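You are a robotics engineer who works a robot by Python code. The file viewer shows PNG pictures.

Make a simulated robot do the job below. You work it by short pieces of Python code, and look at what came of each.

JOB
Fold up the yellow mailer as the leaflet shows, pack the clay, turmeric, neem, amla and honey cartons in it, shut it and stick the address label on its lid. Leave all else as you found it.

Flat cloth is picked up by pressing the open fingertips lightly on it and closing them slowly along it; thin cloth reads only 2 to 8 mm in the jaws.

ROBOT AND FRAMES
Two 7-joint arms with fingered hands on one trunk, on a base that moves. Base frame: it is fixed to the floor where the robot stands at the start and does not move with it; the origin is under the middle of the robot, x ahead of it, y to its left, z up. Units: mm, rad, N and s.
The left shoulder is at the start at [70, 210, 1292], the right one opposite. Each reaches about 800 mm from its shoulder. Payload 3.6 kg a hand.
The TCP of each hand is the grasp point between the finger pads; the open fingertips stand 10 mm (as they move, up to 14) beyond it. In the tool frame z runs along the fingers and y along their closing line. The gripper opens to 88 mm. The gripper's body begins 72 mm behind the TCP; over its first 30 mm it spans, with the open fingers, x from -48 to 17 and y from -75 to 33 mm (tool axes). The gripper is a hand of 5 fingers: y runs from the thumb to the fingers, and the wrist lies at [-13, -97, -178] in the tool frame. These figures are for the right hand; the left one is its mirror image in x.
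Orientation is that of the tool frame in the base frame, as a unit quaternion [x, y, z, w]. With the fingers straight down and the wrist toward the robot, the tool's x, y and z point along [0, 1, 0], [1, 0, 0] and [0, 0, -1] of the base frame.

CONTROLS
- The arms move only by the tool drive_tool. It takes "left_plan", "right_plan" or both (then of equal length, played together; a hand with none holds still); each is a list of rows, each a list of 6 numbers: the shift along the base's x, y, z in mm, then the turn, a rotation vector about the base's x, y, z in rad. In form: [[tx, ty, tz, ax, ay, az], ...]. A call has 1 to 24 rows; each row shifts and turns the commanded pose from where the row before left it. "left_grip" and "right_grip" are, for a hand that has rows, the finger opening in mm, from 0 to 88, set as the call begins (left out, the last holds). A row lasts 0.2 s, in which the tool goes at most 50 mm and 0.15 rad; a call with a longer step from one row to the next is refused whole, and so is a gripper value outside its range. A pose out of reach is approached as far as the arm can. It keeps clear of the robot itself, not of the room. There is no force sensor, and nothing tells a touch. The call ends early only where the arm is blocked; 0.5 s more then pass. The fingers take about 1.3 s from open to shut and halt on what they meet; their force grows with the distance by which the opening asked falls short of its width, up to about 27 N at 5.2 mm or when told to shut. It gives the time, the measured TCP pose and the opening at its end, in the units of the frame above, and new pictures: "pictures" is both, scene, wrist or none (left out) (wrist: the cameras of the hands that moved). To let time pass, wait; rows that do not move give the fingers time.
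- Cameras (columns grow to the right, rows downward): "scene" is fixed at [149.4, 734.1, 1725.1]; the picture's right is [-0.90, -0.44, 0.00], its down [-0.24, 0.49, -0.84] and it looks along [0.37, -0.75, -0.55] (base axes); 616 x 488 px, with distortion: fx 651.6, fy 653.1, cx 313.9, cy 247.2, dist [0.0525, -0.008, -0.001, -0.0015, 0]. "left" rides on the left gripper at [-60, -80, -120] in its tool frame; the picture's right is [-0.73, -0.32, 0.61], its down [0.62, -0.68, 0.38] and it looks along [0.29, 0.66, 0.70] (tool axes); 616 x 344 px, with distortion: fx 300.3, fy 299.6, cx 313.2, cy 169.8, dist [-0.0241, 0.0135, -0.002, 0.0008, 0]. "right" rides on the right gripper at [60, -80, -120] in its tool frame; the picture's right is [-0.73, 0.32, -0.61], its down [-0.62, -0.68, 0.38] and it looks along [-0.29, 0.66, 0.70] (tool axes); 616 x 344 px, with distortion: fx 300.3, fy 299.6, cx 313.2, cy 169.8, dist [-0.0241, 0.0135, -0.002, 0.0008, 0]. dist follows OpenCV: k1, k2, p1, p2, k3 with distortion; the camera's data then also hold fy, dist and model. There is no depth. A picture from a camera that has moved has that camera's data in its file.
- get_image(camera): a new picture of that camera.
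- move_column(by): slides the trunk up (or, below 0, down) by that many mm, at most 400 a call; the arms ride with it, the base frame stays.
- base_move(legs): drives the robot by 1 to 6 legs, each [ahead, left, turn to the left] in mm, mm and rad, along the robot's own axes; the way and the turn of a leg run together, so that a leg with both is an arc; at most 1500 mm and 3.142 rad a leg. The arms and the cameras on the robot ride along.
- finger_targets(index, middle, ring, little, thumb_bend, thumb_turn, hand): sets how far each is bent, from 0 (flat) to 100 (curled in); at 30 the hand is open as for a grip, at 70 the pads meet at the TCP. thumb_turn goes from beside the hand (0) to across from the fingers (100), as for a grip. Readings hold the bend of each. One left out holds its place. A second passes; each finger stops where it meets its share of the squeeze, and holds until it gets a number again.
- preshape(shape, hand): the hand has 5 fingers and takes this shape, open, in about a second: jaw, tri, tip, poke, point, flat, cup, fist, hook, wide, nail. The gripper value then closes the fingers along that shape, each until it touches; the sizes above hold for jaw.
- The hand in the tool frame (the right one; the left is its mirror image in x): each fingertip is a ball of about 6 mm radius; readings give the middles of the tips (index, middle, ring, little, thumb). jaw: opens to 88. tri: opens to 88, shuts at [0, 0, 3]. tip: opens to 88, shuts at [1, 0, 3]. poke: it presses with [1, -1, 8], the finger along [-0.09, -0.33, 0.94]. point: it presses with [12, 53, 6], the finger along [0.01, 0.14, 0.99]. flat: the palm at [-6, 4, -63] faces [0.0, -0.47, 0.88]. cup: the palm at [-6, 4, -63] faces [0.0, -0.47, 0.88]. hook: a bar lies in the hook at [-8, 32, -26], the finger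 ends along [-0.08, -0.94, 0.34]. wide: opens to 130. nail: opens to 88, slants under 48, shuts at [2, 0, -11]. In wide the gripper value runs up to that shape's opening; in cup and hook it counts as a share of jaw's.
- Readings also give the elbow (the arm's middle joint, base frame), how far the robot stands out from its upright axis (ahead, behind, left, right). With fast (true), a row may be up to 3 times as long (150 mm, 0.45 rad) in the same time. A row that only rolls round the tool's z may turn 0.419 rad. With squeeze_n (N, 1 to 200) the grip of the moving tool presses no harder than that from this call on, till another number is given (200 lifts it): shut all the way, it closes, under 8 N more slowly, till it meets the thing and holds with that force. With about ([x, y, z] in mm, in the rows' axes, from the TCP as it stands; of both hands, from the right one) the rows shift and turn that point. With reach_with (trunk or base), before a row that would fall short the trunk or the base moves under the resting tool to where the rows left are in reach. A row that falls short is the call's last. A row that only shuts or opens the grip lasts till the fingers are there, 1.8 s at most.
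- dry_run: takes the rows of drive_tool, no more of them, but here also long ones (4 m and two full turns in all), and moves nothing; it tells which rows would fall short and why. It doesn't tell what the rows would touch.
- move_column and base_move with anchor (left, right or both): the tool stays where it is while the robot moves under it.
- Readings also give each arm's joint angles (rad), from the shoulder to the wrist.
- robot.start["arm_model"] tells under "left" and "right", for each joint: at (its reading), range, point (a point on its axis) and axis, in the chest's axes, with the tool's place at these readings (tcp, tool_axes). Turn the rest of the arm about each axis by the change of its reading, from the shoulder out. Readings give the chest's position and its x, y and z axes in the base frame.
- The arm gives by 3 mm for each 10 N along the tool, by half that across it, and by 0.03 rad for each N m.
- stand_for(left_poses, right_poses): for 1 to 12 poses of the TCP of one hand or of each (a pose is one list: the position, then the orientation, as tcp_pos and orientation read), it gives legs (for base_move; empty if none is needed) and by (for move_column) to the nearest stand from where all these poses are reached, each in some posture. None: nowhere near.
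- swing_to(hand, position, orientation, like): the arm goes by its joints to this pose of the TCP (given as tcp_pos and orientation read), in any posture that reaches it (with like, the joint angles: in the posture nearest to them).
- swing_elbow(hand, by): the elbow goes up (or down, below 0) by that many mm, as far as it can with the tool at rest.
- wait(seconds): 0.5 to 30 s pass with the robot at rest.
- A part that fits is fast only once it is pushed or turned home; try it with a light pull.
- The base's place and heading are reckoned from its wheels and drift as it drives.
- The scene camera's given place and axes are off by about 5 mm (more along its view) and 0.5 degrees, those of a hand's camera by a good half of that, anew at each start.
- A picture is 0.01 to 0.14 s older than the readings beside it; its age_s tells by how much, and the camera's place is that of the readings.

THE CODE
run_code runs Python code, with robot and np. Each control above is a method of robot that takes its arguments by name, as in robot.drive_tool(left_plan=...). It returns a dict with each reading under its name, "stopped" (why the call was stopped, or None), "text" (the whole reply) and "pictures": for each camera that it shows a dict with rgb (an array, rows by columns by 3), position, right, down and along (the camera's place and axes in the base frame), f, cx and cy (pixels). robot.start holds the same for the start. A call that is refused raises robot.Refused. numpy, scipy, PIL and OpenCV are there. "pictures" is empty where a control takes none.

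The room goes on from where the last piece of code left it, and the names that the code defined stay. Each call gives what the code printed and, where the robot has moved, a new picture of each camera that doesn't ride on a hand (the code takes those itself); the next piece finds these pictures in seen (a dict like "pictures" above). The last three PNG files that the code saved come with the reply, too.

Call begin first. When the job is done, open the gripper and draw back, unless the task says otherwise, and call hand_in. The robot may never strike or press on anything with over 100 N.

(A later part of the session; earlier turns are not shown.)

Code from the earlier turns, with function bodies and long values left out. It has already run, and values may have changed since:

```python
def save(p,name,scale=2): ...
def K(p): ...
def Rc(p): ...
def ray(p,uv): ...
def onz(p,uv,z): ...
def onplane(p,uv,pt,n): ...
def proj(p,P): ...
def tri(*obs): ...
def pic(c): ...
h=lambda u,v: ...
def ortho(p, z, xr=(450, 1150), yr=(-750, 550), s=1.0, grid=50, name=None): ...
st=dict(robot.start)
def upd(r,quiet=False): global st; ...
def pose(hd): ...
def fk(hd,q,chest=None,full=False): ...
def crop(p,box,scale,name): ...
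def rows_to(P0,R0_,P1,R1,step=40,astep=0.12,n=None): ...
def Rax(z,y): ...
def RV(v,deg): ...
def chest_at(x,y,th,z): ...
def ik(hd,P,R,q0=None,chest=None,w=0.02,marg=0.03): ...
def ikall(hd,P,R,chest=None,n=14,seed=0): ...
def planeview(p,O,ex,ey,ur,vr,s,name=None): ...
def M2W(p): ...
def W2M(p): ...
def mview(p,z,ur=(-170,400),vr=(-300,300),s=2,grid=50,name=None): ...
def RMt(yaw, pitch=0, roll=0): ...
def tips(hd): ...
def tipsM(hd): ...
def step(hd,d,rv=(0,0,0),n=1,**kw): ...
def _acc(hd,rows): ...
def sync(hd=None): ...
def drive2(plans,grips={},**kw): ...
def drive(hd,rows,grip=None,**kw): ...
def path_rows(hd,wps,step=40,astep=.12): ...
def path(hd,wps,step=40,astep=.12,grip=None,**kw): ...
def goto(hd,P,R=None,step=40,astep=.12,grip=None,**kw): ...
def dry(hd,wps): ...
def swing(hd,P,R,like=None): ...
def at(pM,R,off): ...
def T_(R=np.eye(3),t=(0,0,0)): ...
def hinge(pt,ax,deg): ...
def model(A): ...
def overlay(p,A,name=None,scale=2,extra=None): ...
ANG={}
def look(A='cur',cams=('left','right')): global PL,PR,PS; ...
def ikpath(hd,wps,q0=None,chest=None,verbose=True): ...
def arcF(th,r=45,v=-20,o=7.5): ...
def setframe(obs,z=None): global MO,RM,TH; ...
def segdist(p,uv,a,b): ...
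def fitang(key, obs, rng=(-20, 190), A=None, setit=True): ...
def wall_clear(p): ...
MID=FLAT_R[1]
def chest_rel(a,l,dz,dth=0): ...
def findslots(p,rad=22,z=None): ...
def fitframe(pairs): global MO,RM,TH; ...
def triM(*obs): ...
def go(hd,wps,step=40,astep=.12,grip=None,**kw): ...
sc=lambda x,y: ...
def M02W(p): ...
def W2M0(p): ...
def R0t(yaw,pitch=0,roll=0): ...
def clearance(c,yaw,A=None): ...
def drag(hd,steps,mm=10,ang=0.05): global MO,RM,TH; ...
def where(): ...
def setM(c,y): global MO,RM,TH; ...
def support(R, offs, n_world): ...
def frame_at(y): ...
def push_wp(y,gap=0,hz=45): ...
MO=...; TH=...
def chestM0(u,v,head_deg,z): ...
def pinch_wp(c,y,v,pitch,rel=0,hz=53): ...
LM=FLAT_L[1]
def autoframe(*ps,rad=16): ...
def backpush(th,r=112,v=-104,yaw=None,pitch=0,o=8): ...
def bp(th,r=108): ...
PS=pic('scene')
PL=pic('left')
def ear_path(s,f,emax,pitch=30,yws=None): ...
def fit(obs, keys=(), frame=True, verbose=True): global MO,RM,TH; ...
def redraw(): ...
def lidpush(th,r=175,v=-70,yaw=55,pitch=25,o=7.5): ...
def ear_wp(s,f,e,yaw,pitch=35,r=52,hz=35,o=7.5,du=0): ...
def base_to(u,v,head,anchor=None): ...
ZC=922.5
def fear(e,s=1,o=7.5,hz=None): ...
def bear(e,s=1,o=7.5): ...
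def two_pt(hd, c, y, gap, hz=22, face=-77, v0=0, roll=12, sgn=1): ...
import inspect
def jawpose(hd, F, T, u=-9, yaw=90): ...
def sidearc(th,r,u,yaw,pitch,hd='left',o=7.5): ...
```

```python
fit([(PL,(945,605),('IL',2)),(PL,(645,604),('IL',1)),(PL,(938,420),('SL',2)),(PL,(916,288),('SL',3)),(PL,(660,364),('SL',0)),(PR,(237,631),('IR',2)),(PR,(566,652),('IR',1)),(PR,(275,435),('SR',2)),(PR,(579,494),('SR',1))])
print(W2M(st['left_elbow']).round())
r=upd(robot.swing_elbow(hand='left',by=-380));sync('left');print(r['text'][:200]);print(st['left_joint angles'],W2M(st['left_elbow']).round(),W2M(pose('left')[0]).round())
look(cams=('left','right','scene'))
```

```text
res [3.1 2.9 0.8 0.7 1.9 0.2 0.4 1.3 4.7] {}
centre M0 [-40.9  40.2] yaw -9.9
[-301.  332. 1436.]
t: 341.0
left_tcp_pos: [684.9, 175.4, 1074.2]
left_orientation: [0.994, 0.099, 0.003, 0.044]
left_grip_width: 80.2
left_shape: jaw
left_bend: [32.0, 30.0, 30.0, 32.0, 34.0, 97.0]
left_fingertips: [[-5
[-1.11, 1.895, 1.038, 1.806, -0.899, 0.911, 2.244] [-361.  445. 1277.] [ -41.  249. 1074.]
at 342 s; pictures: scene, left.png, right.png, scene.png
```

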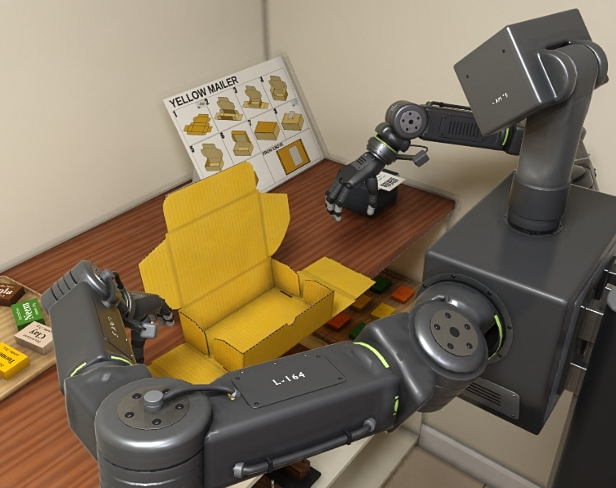

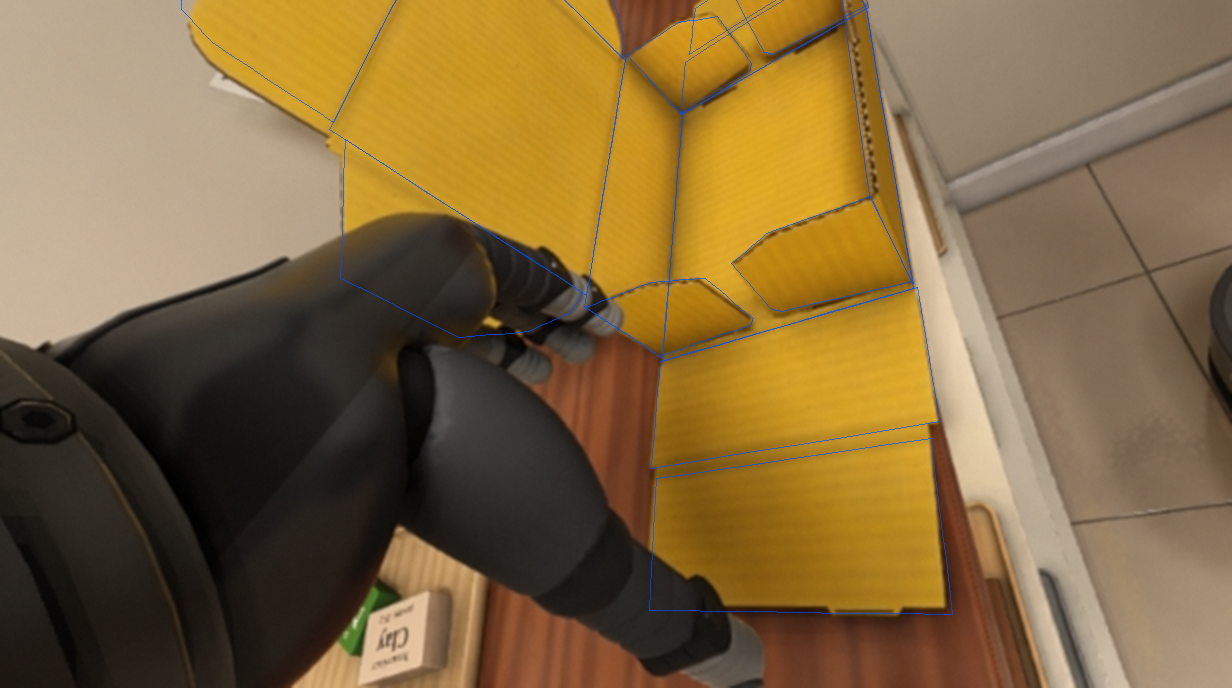

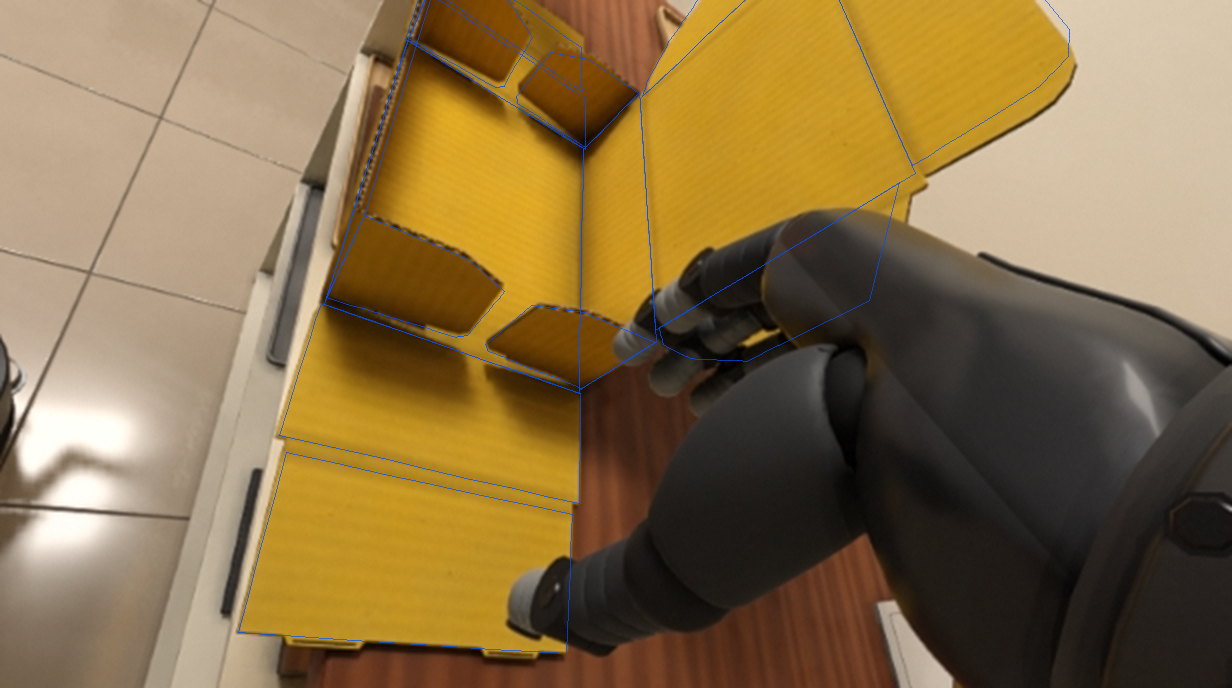

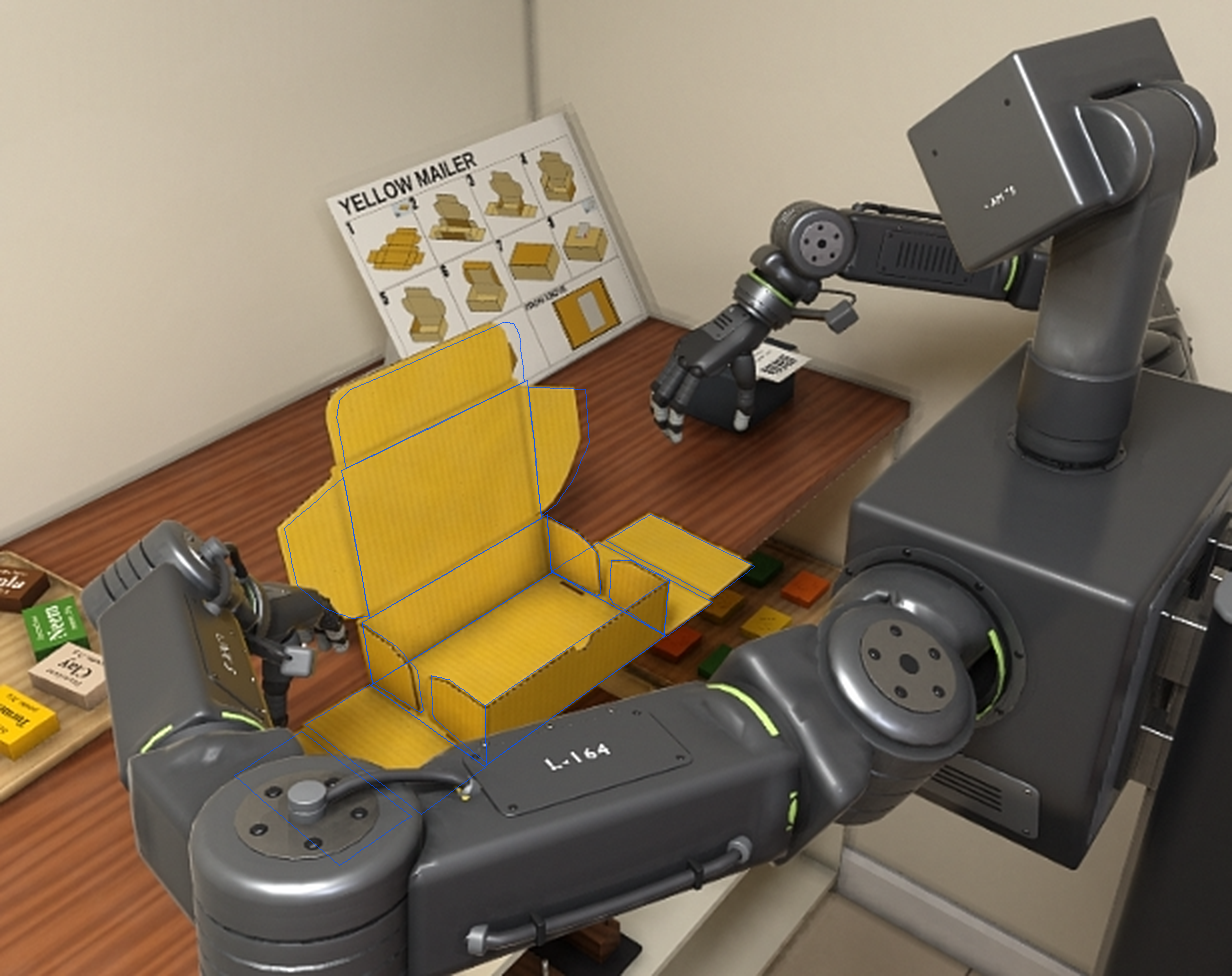

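```python
go('left',[(M2W([-70,330,1130]),RMt(-55,10)),(M2W([-110,400,1180]),RMt(-50,20))],step=35,astep=.08,grip=40)
print(st['left_joint angles'])
qn=np.array([1.0,1.17,-0.8,1.8,1.77,-1.2,-0.5])
Pt,Rt=M2W([-90,380,1130]),RMt(-55,10)
q1,e1,e2=ik('left',Pt,Rt,qn,None,w=0.01);print(q1.round(2),e1,e2)
q0=np.array(st['left_joint angles'])
for s in np.linspace(0,1,11):
    q=q0+(q1-q0)*s;P,R,pts=fk('left',q,None,True);print(round(s,1),W2M(P).round(),'elbow',W2M(pts[3]).round(),'wrist',W2M(pts[5]).round())
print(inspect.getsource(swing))
```

```text
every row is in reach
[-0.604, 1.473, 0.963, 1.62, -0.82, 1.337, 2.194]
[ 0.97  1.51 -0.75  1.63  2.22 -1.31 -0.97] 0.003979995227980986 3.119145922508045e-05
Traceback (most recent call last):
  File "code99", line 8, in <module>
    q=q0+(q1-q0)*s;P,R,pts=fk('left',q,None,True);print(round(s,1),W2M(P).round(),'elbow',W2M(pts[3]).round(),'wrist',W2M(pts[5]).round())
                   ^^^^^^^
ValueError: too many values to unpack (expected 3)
at 346 s; pictures: scene
```

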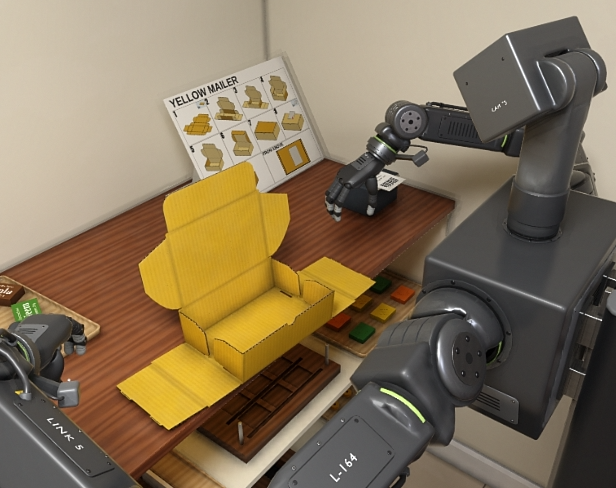

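```python
for s in np.linspace(0,1,11):
    q=q0+(q1-q0)*s;o=fk('left',q,None,True);pts=o[2];print(round(s,1),W2M(o[0]).round(),'elbow',W2M(pts[3]).round(),'wrist',W2M(pts[5]).round())
```

```text
0.0 [-114.  401. 1180.] elbow [-469.  461. 1212.] wrist [-202.  526. 1313.]
0.1 [ -70.  379. 1238.] elbow [-464.  461. 1210.] wrist [-195.  523. 1307.]
0.2 [ -35.  386. 1298.] elbow [-459.  461. 1210.] wrist [-188.  518. 1303.]
0.3 [  -7.  419. 1340.] elbow [-455.  462. 1210.] wrist [-181.  514. 1300.]
0.4 [  16.  466. 1350.] elbow [-451.  462. 1210.] wrist [-175.  510. 1297.]
0.5 [  31.  508. 1325.] elbow [-447.  462. 1211.] wrist [-170.  506. 1295.]
0.6 [  36.  527. 1274.] elbow [-443.  462. 1213.] wrist [-165.  502. 1293.]
0.7 [  26.  518. 1214.] elbow [-441.  462. 1215.] wrist [-160.  498. 1292.]
0.8 [   0.  482. 1162.] elbow [-438.  462. 1218.] wrist [-157.  495. 1290.]
0.9 [ -40.  432. 1133.] elbow [-437.  462. 1220.] wrist [-154.  493. 1289.]
1.0 [ -90.  380. 1130.] elbow [-436.  462. 1223.] wrist [-152.  491. 1288.]
at 346 s; pictures: none, as the robot has not moved
```

```python
swing('left',Pt,Rt,like=q1);print(st['left_joint angles'],W2M(st['left_elbow']).round())
go('left',[(M2W([-30,250,1080]),RMt(-62,5)),(M2W([-10,130,1070]),RMt(-72,0))],grip=70)
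print(st['left_joint angles'],W2M(st['left_elbow']).round())
look(cams=('left','scene'))
```

```text
[0.73, 1.508, -0.499, 1.635, 2.204, -1.321, -0.969] [-436.  458. 1225.]
every row is in reach
[1.304, 0.892, -1.152, 1.768, 1.772, -1.246, -0.543] [-263.  394. 1185.]
at 353 s; pictures: scene, left.png, scene.png
```

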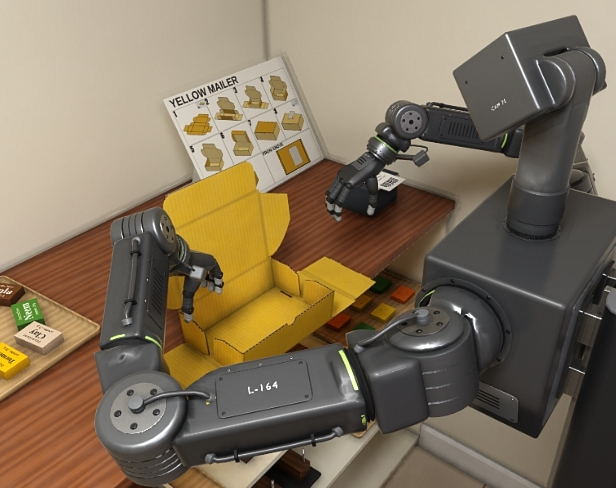

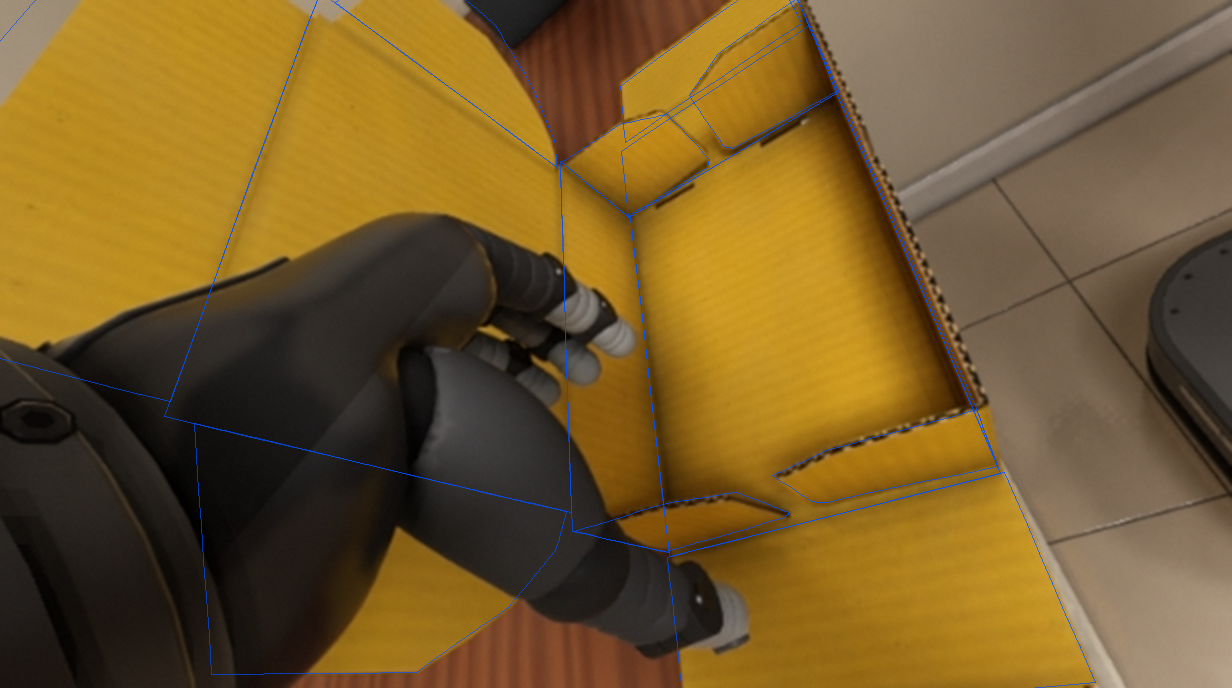

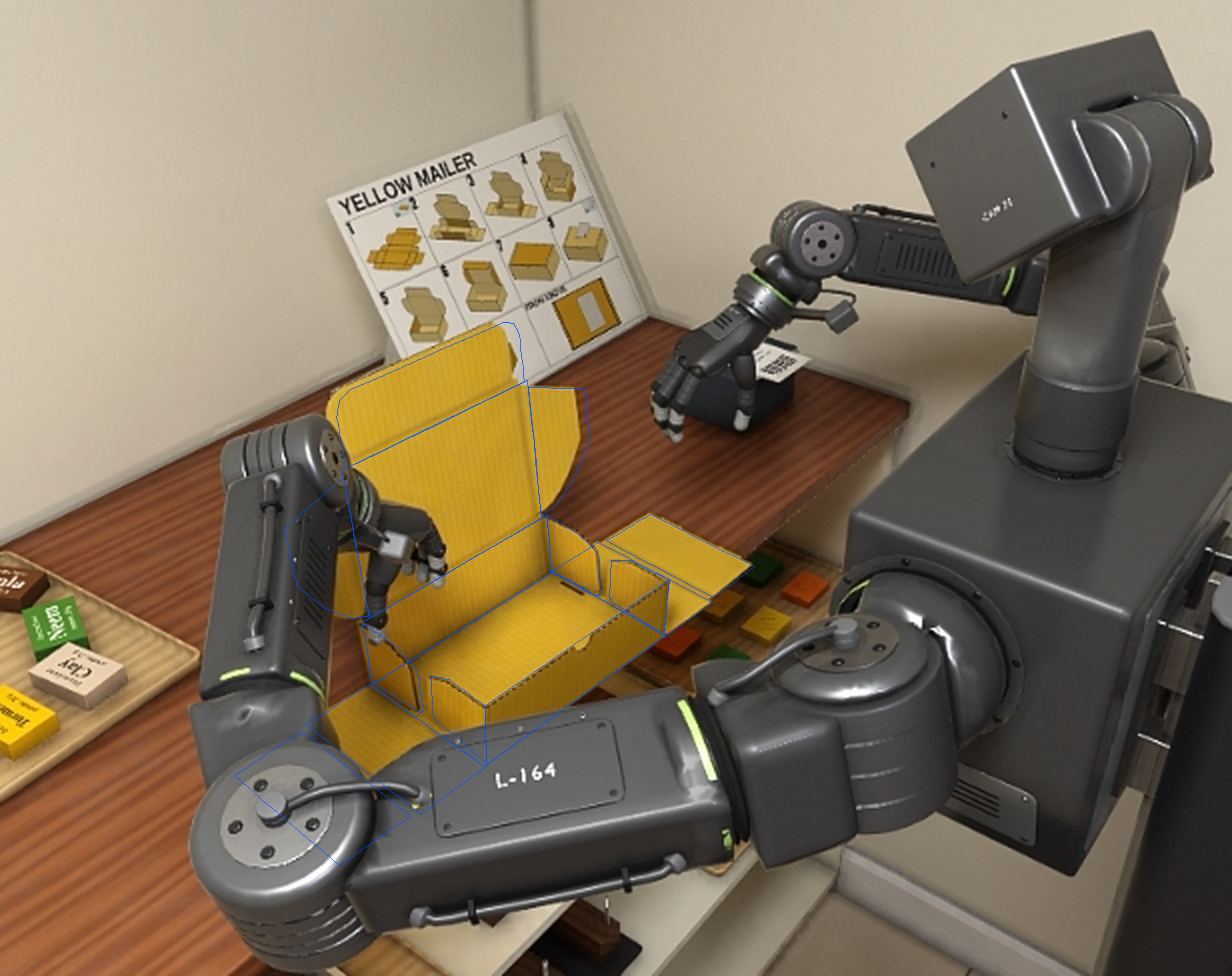

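```python
RH=RMt(-80)
go('left',[(M2W([-3,45,1045]),RH),(M2W([-3,42,940]),RH)],grip=70)
go('left',[(M2W([-3,42,927.5]),RH)],step=4)
print(W2M(pose('left')[0]).round(1),tipsM('left').round(1),st['left_joint angles'])
print([W2M(onz(PR,h(*uv),921)).round(1) for uv in[(326,652),(315,688),(237,631)]])
go('right',[(M2W([-70,-250,1075]),RMt(45,15))])
upd(robot.preshape(shape='flat',hand='right'));upd(robot.wait(seconds=0.5))
print(tipsM('right').round(1),st['right_joint angles'])
look(cams=('left','right','scene'))
```

```text
every row is in reach
every row is in reach
left off cmd by (M) [ 0.6 -2.1  3.5] 0.008
[ -2.4  39.9 931. ] [[ -0.2  -1.3 927.3]
 [ 13.6   2.6 928.1]
 [ 27.8   3.4 931.3]
 [ 39.5   4.9 944.3]
 [-10.2  80.4 927.8]] [1.107, 0.642, -1.3, 1.616, 1.593, -1.03, -0.682]
[array([ -39.7, -270.7,  921. ]), array([ -40.8, -283. ,  921. ]), array([ -72.2, -265.4,  921. ])]
every row is in reach
[[ -24.4 -191.6 1117.7]
 [  -5.4 -199.1 1115.5]
 [   3.5 -217.7 1117.4]
 [   1.6 -244.5 1121.2]
 [ -68.6 -201.6 1126. ]] [0.937, 1.621, -0.984, 2.438, 1.36, -0.627, 0.244]
at 359 s; pictures: scene, left.png, right.png, scene.png
```

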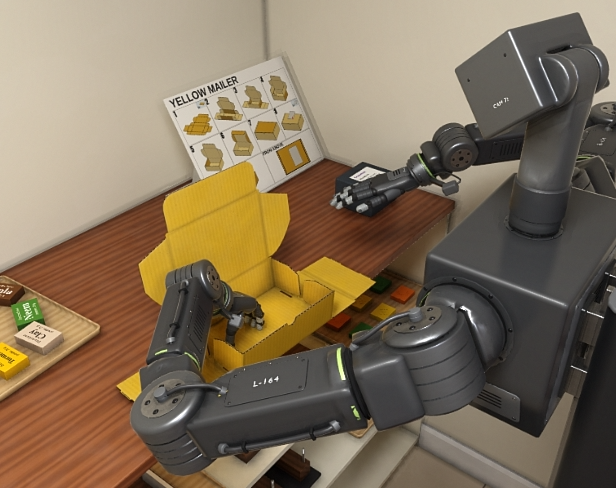

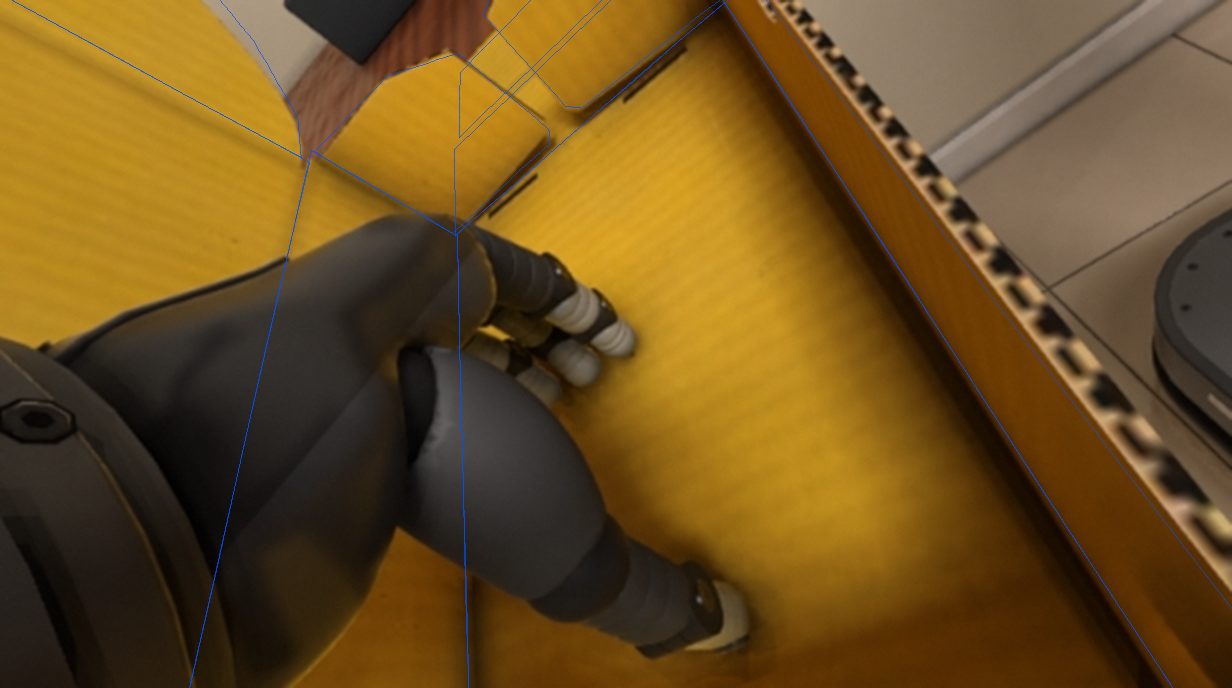

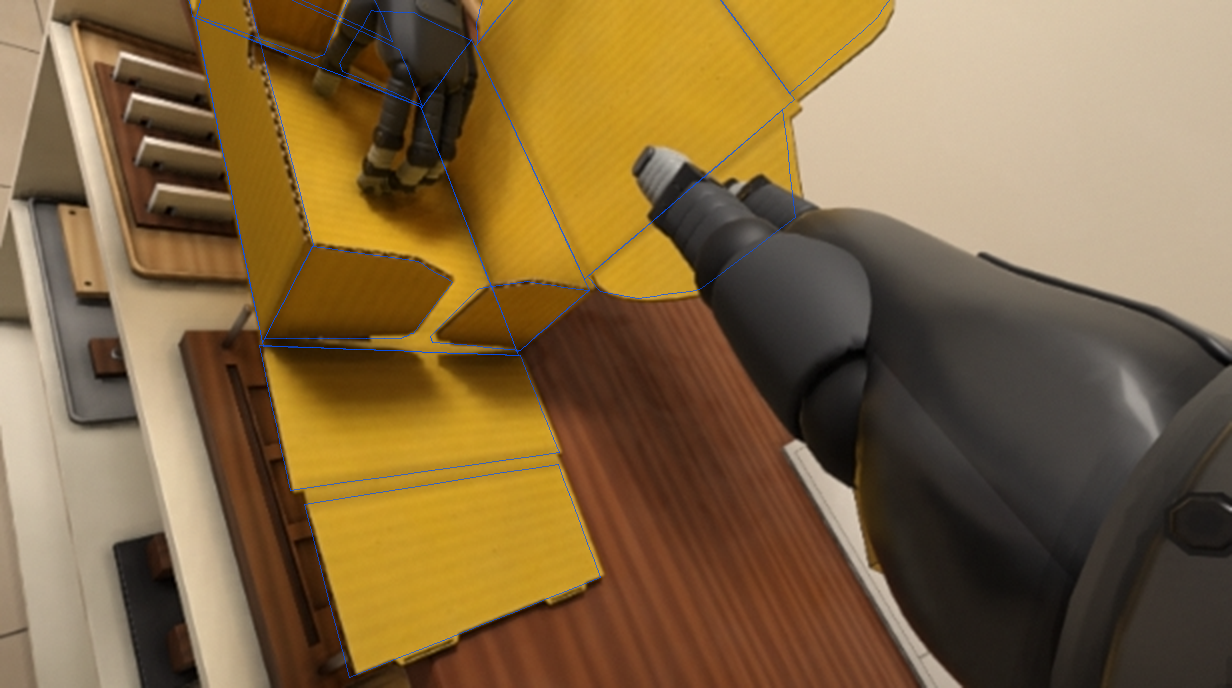

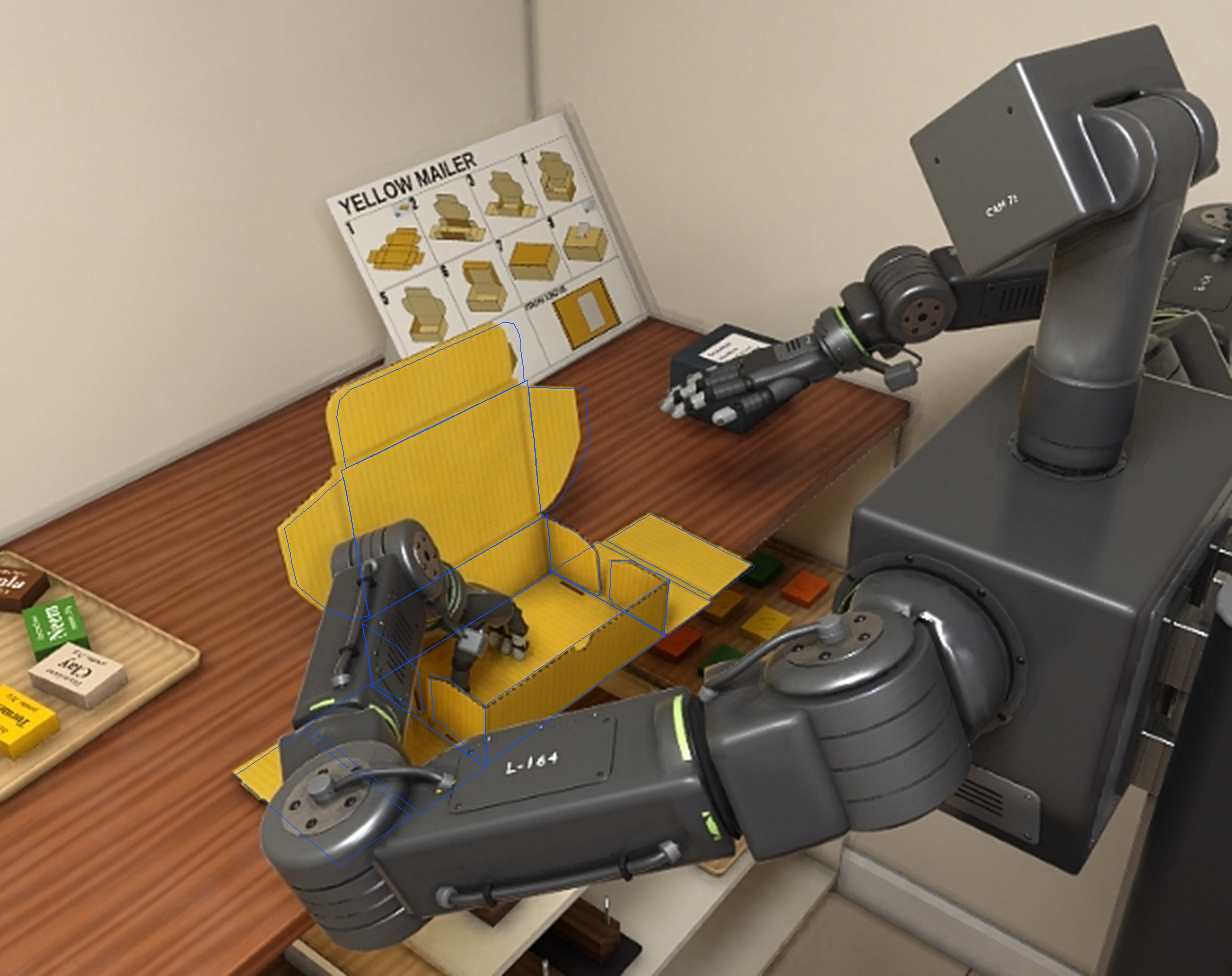

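```python
Rw=RMt(30,15)
go('right',[at([45,-148,ZC+165],Rw,MID),at([62,-148,ZC+162],Rw,MID)],step=25)
go('right',[at([97,-146,ZC+158],Rw,MID)],step=8)
PL1=pic('left');overlay(PL1,ANG,'c1.png')
go('right',[at([50,-150,ZC+162],Rw,MID),at([10,-205,ZC+130],RMt(50,18),MID)],step=20)
look(cams=('left','scene'))
print(st['right_joint angles'])
```

```text
every row is in reach
every row is in reach
every row is in reach
[0.777, 1.567, -1.082, 2.265, 1.485, -0.382, -0.134]
at 364 s; pictures: scene, c1.png, left.png, scene.png
```

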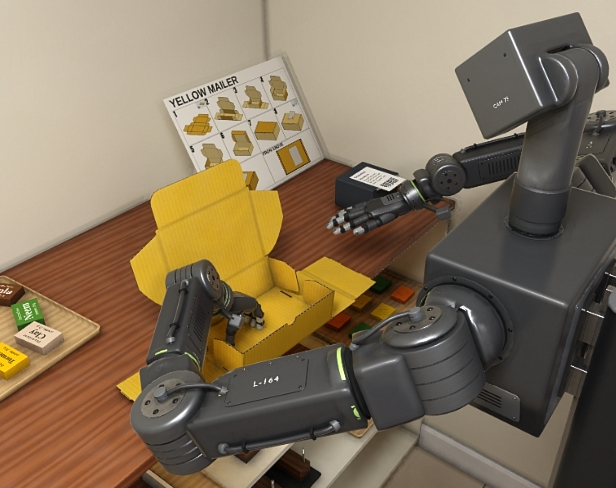

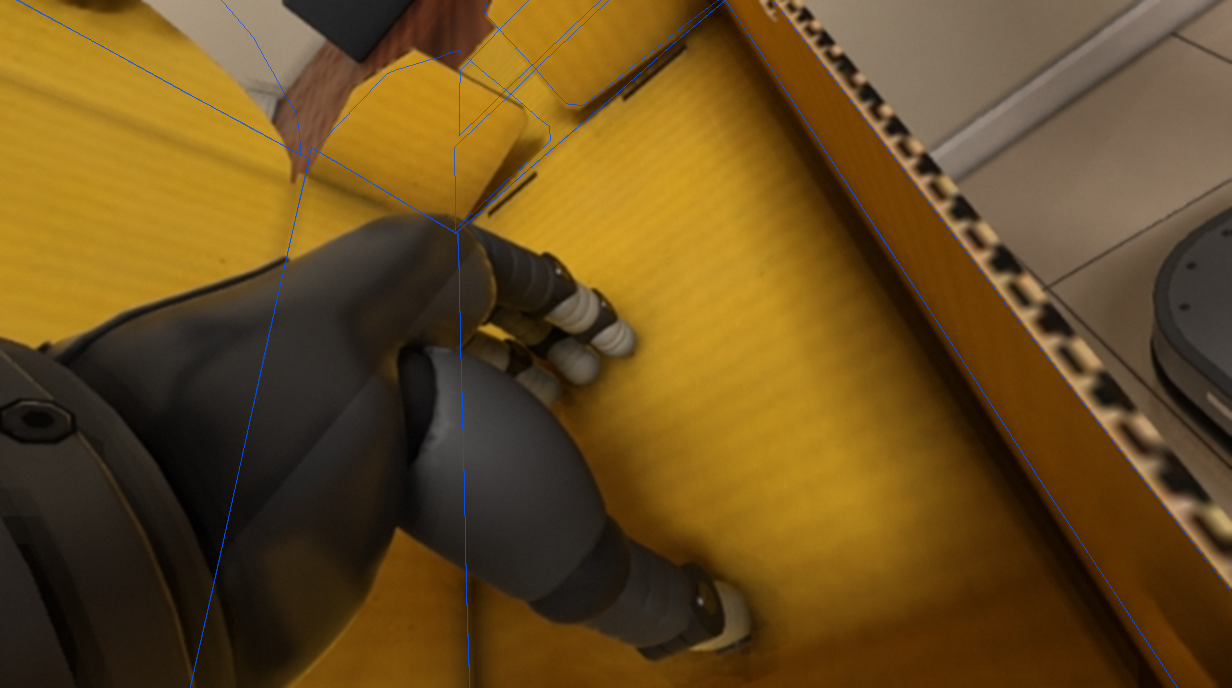

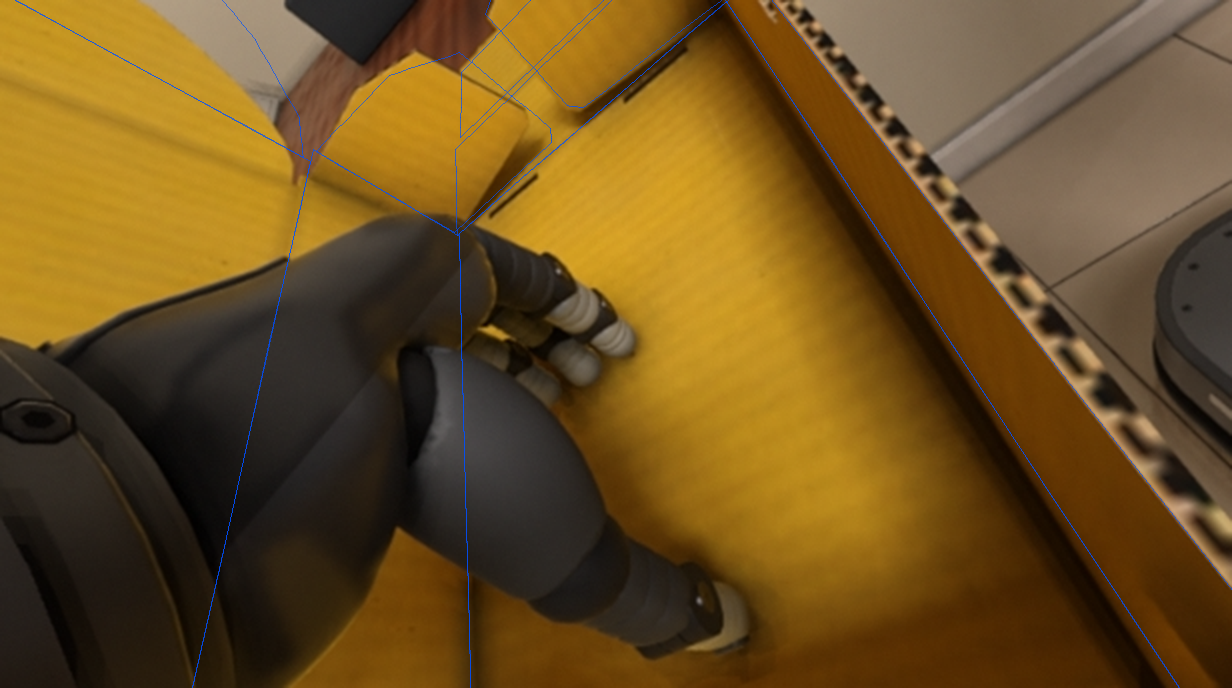

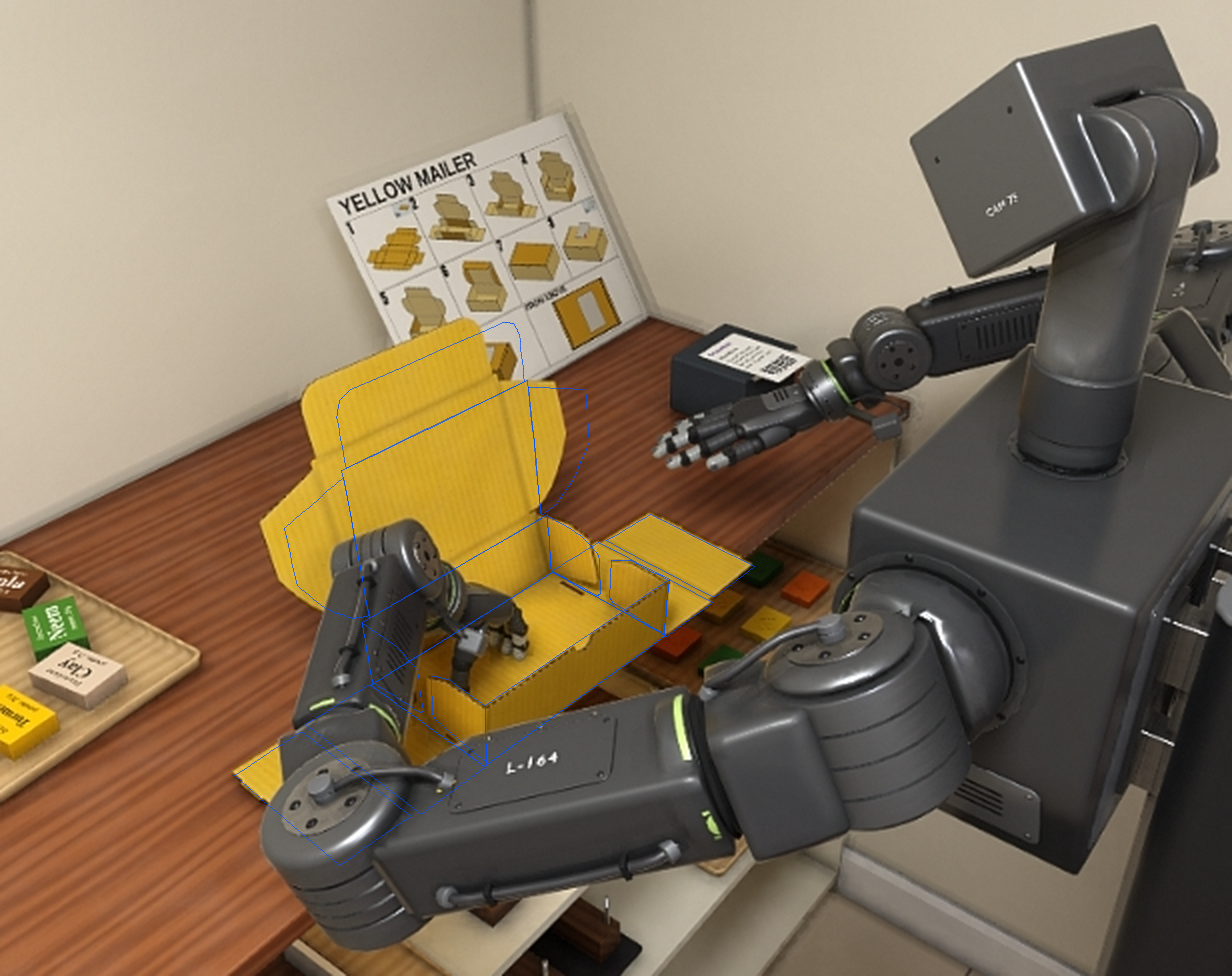

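```python
fit([(PL,(415,52),('BR',3)),(PL,(353,92),('BR',4)),(PL,(297,182),('B',2))],keys=('B','BR'),frame=False)
Re=RMt(62,27)
go('right',[at([25,-150,ZC+110],Re,MID),at([37,-107,ZC+92],Re,MID)],step=20)
print(tipsM('right').round(1))
go('right',[at([36,-107,ZC+75],Re,MID)],step=4)
print(tipsM('right').round(1))
look(cams=('left',))
```

```text
res [1.8 1.9 3.9] {'B': 76.9, 'BR': 91.9}
centre M0 [-40.9  40.2] yaw -9.9
every row is in reach
[[  16.  -109.6 1011. ]
 [  36.9 -108.8 1015.1]
 [  50.8 -124.1 1015.3]
 [  55.6 -152.1 1015.8]
 [ -23.2 -129.1 1018.1]]
every row is in reach
[[  14.1 -109.4  994.5]
 [  35.  -108.6  998.7]
 [  48.9 -123.9  998.9]
 [  53.7 -152.   999.4]
 [ -25.2 -128.9 1001.5]]
at 368 s; pictures: scene, left.png
```

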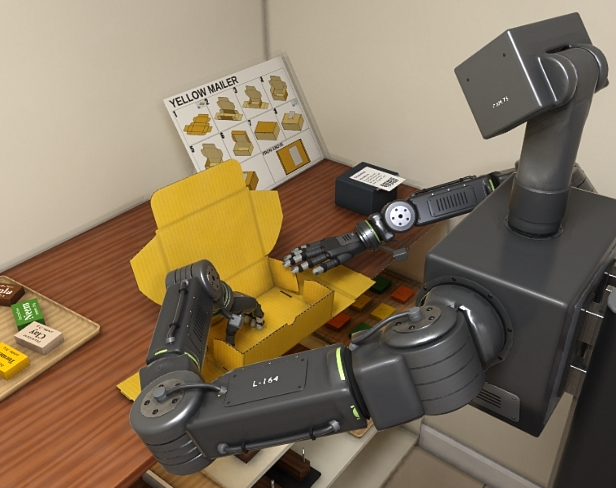

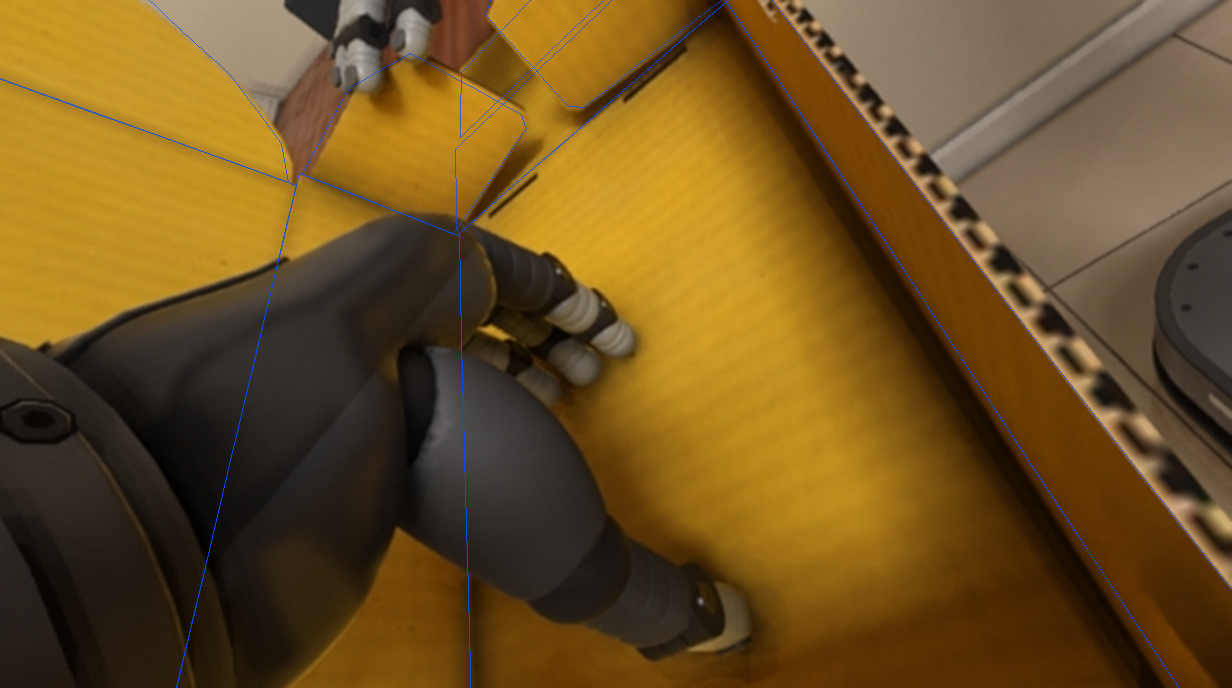

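```python
go('right',[at([34,-105,ZC+70],Re,MID)],step=2.5)
print(tipsM('right').round(1))
look(cams=('left',));crop(PL,(100,0,320,130),5,'c1.png')
```

```text
every row is in reach
[[  12.7 -108.1  990.8]
 [  34.3 -106.8  994.9]
 [  47.5 -122.7  995.2]
 [  52.2 -150.7  995.7]
 [ -26.6 -127.4  997.7]]
at 369 s; pictures: scene, left.png, c1.png
```

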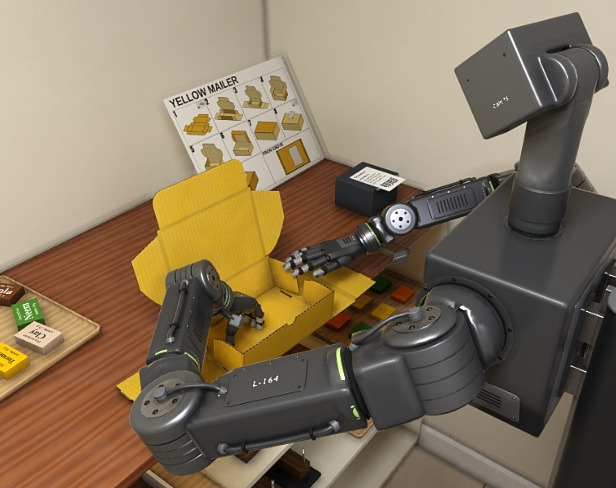

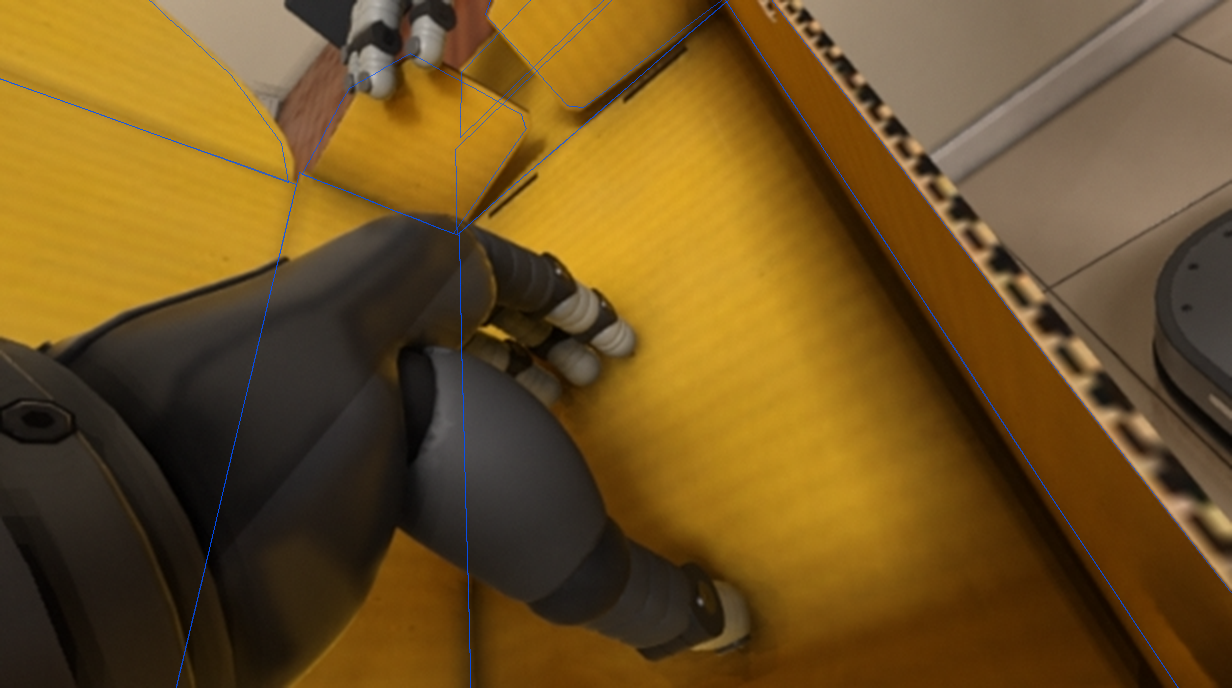

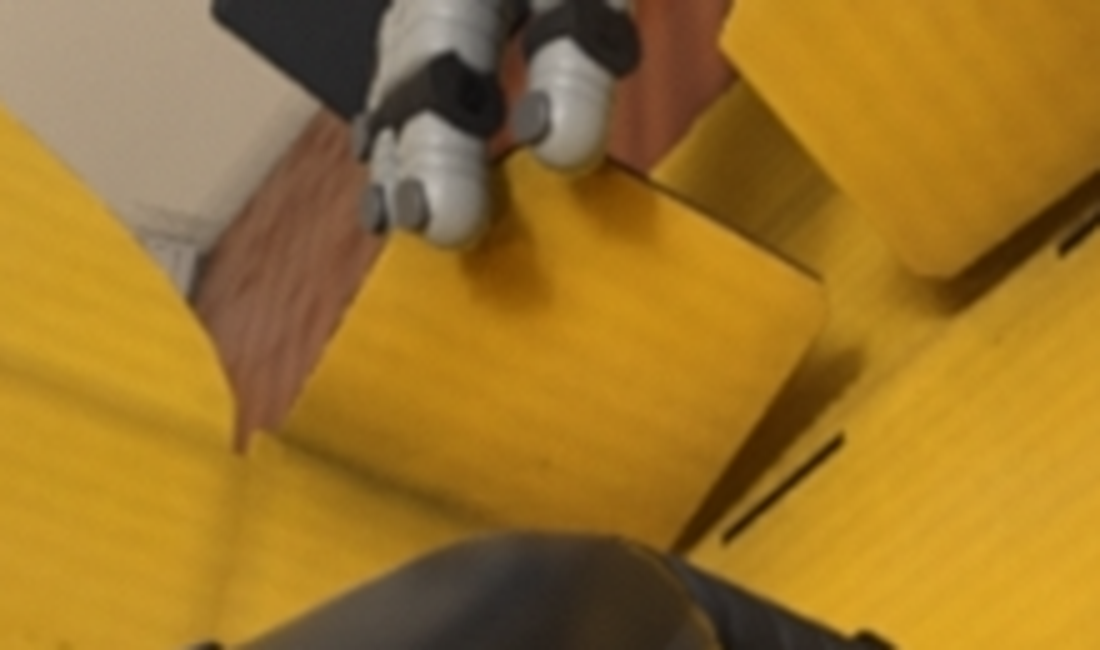

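```python
go('right',[at([32,-105,ZC+63.5],Re,MID)],step=2.5)
print(tipsM('right').round(1))
look(cams=('left',))
```

```text
every row is in reach
[[  10.3 -107.4  985.2]
 [  31.6 -105.5  991.5]
 [  44.9 -121.7  990.8]
 [  49.9 -149.9  990. ]
 [ -29.  -127.   991.9]]
at 370 s; pictures: scene, left.png
```

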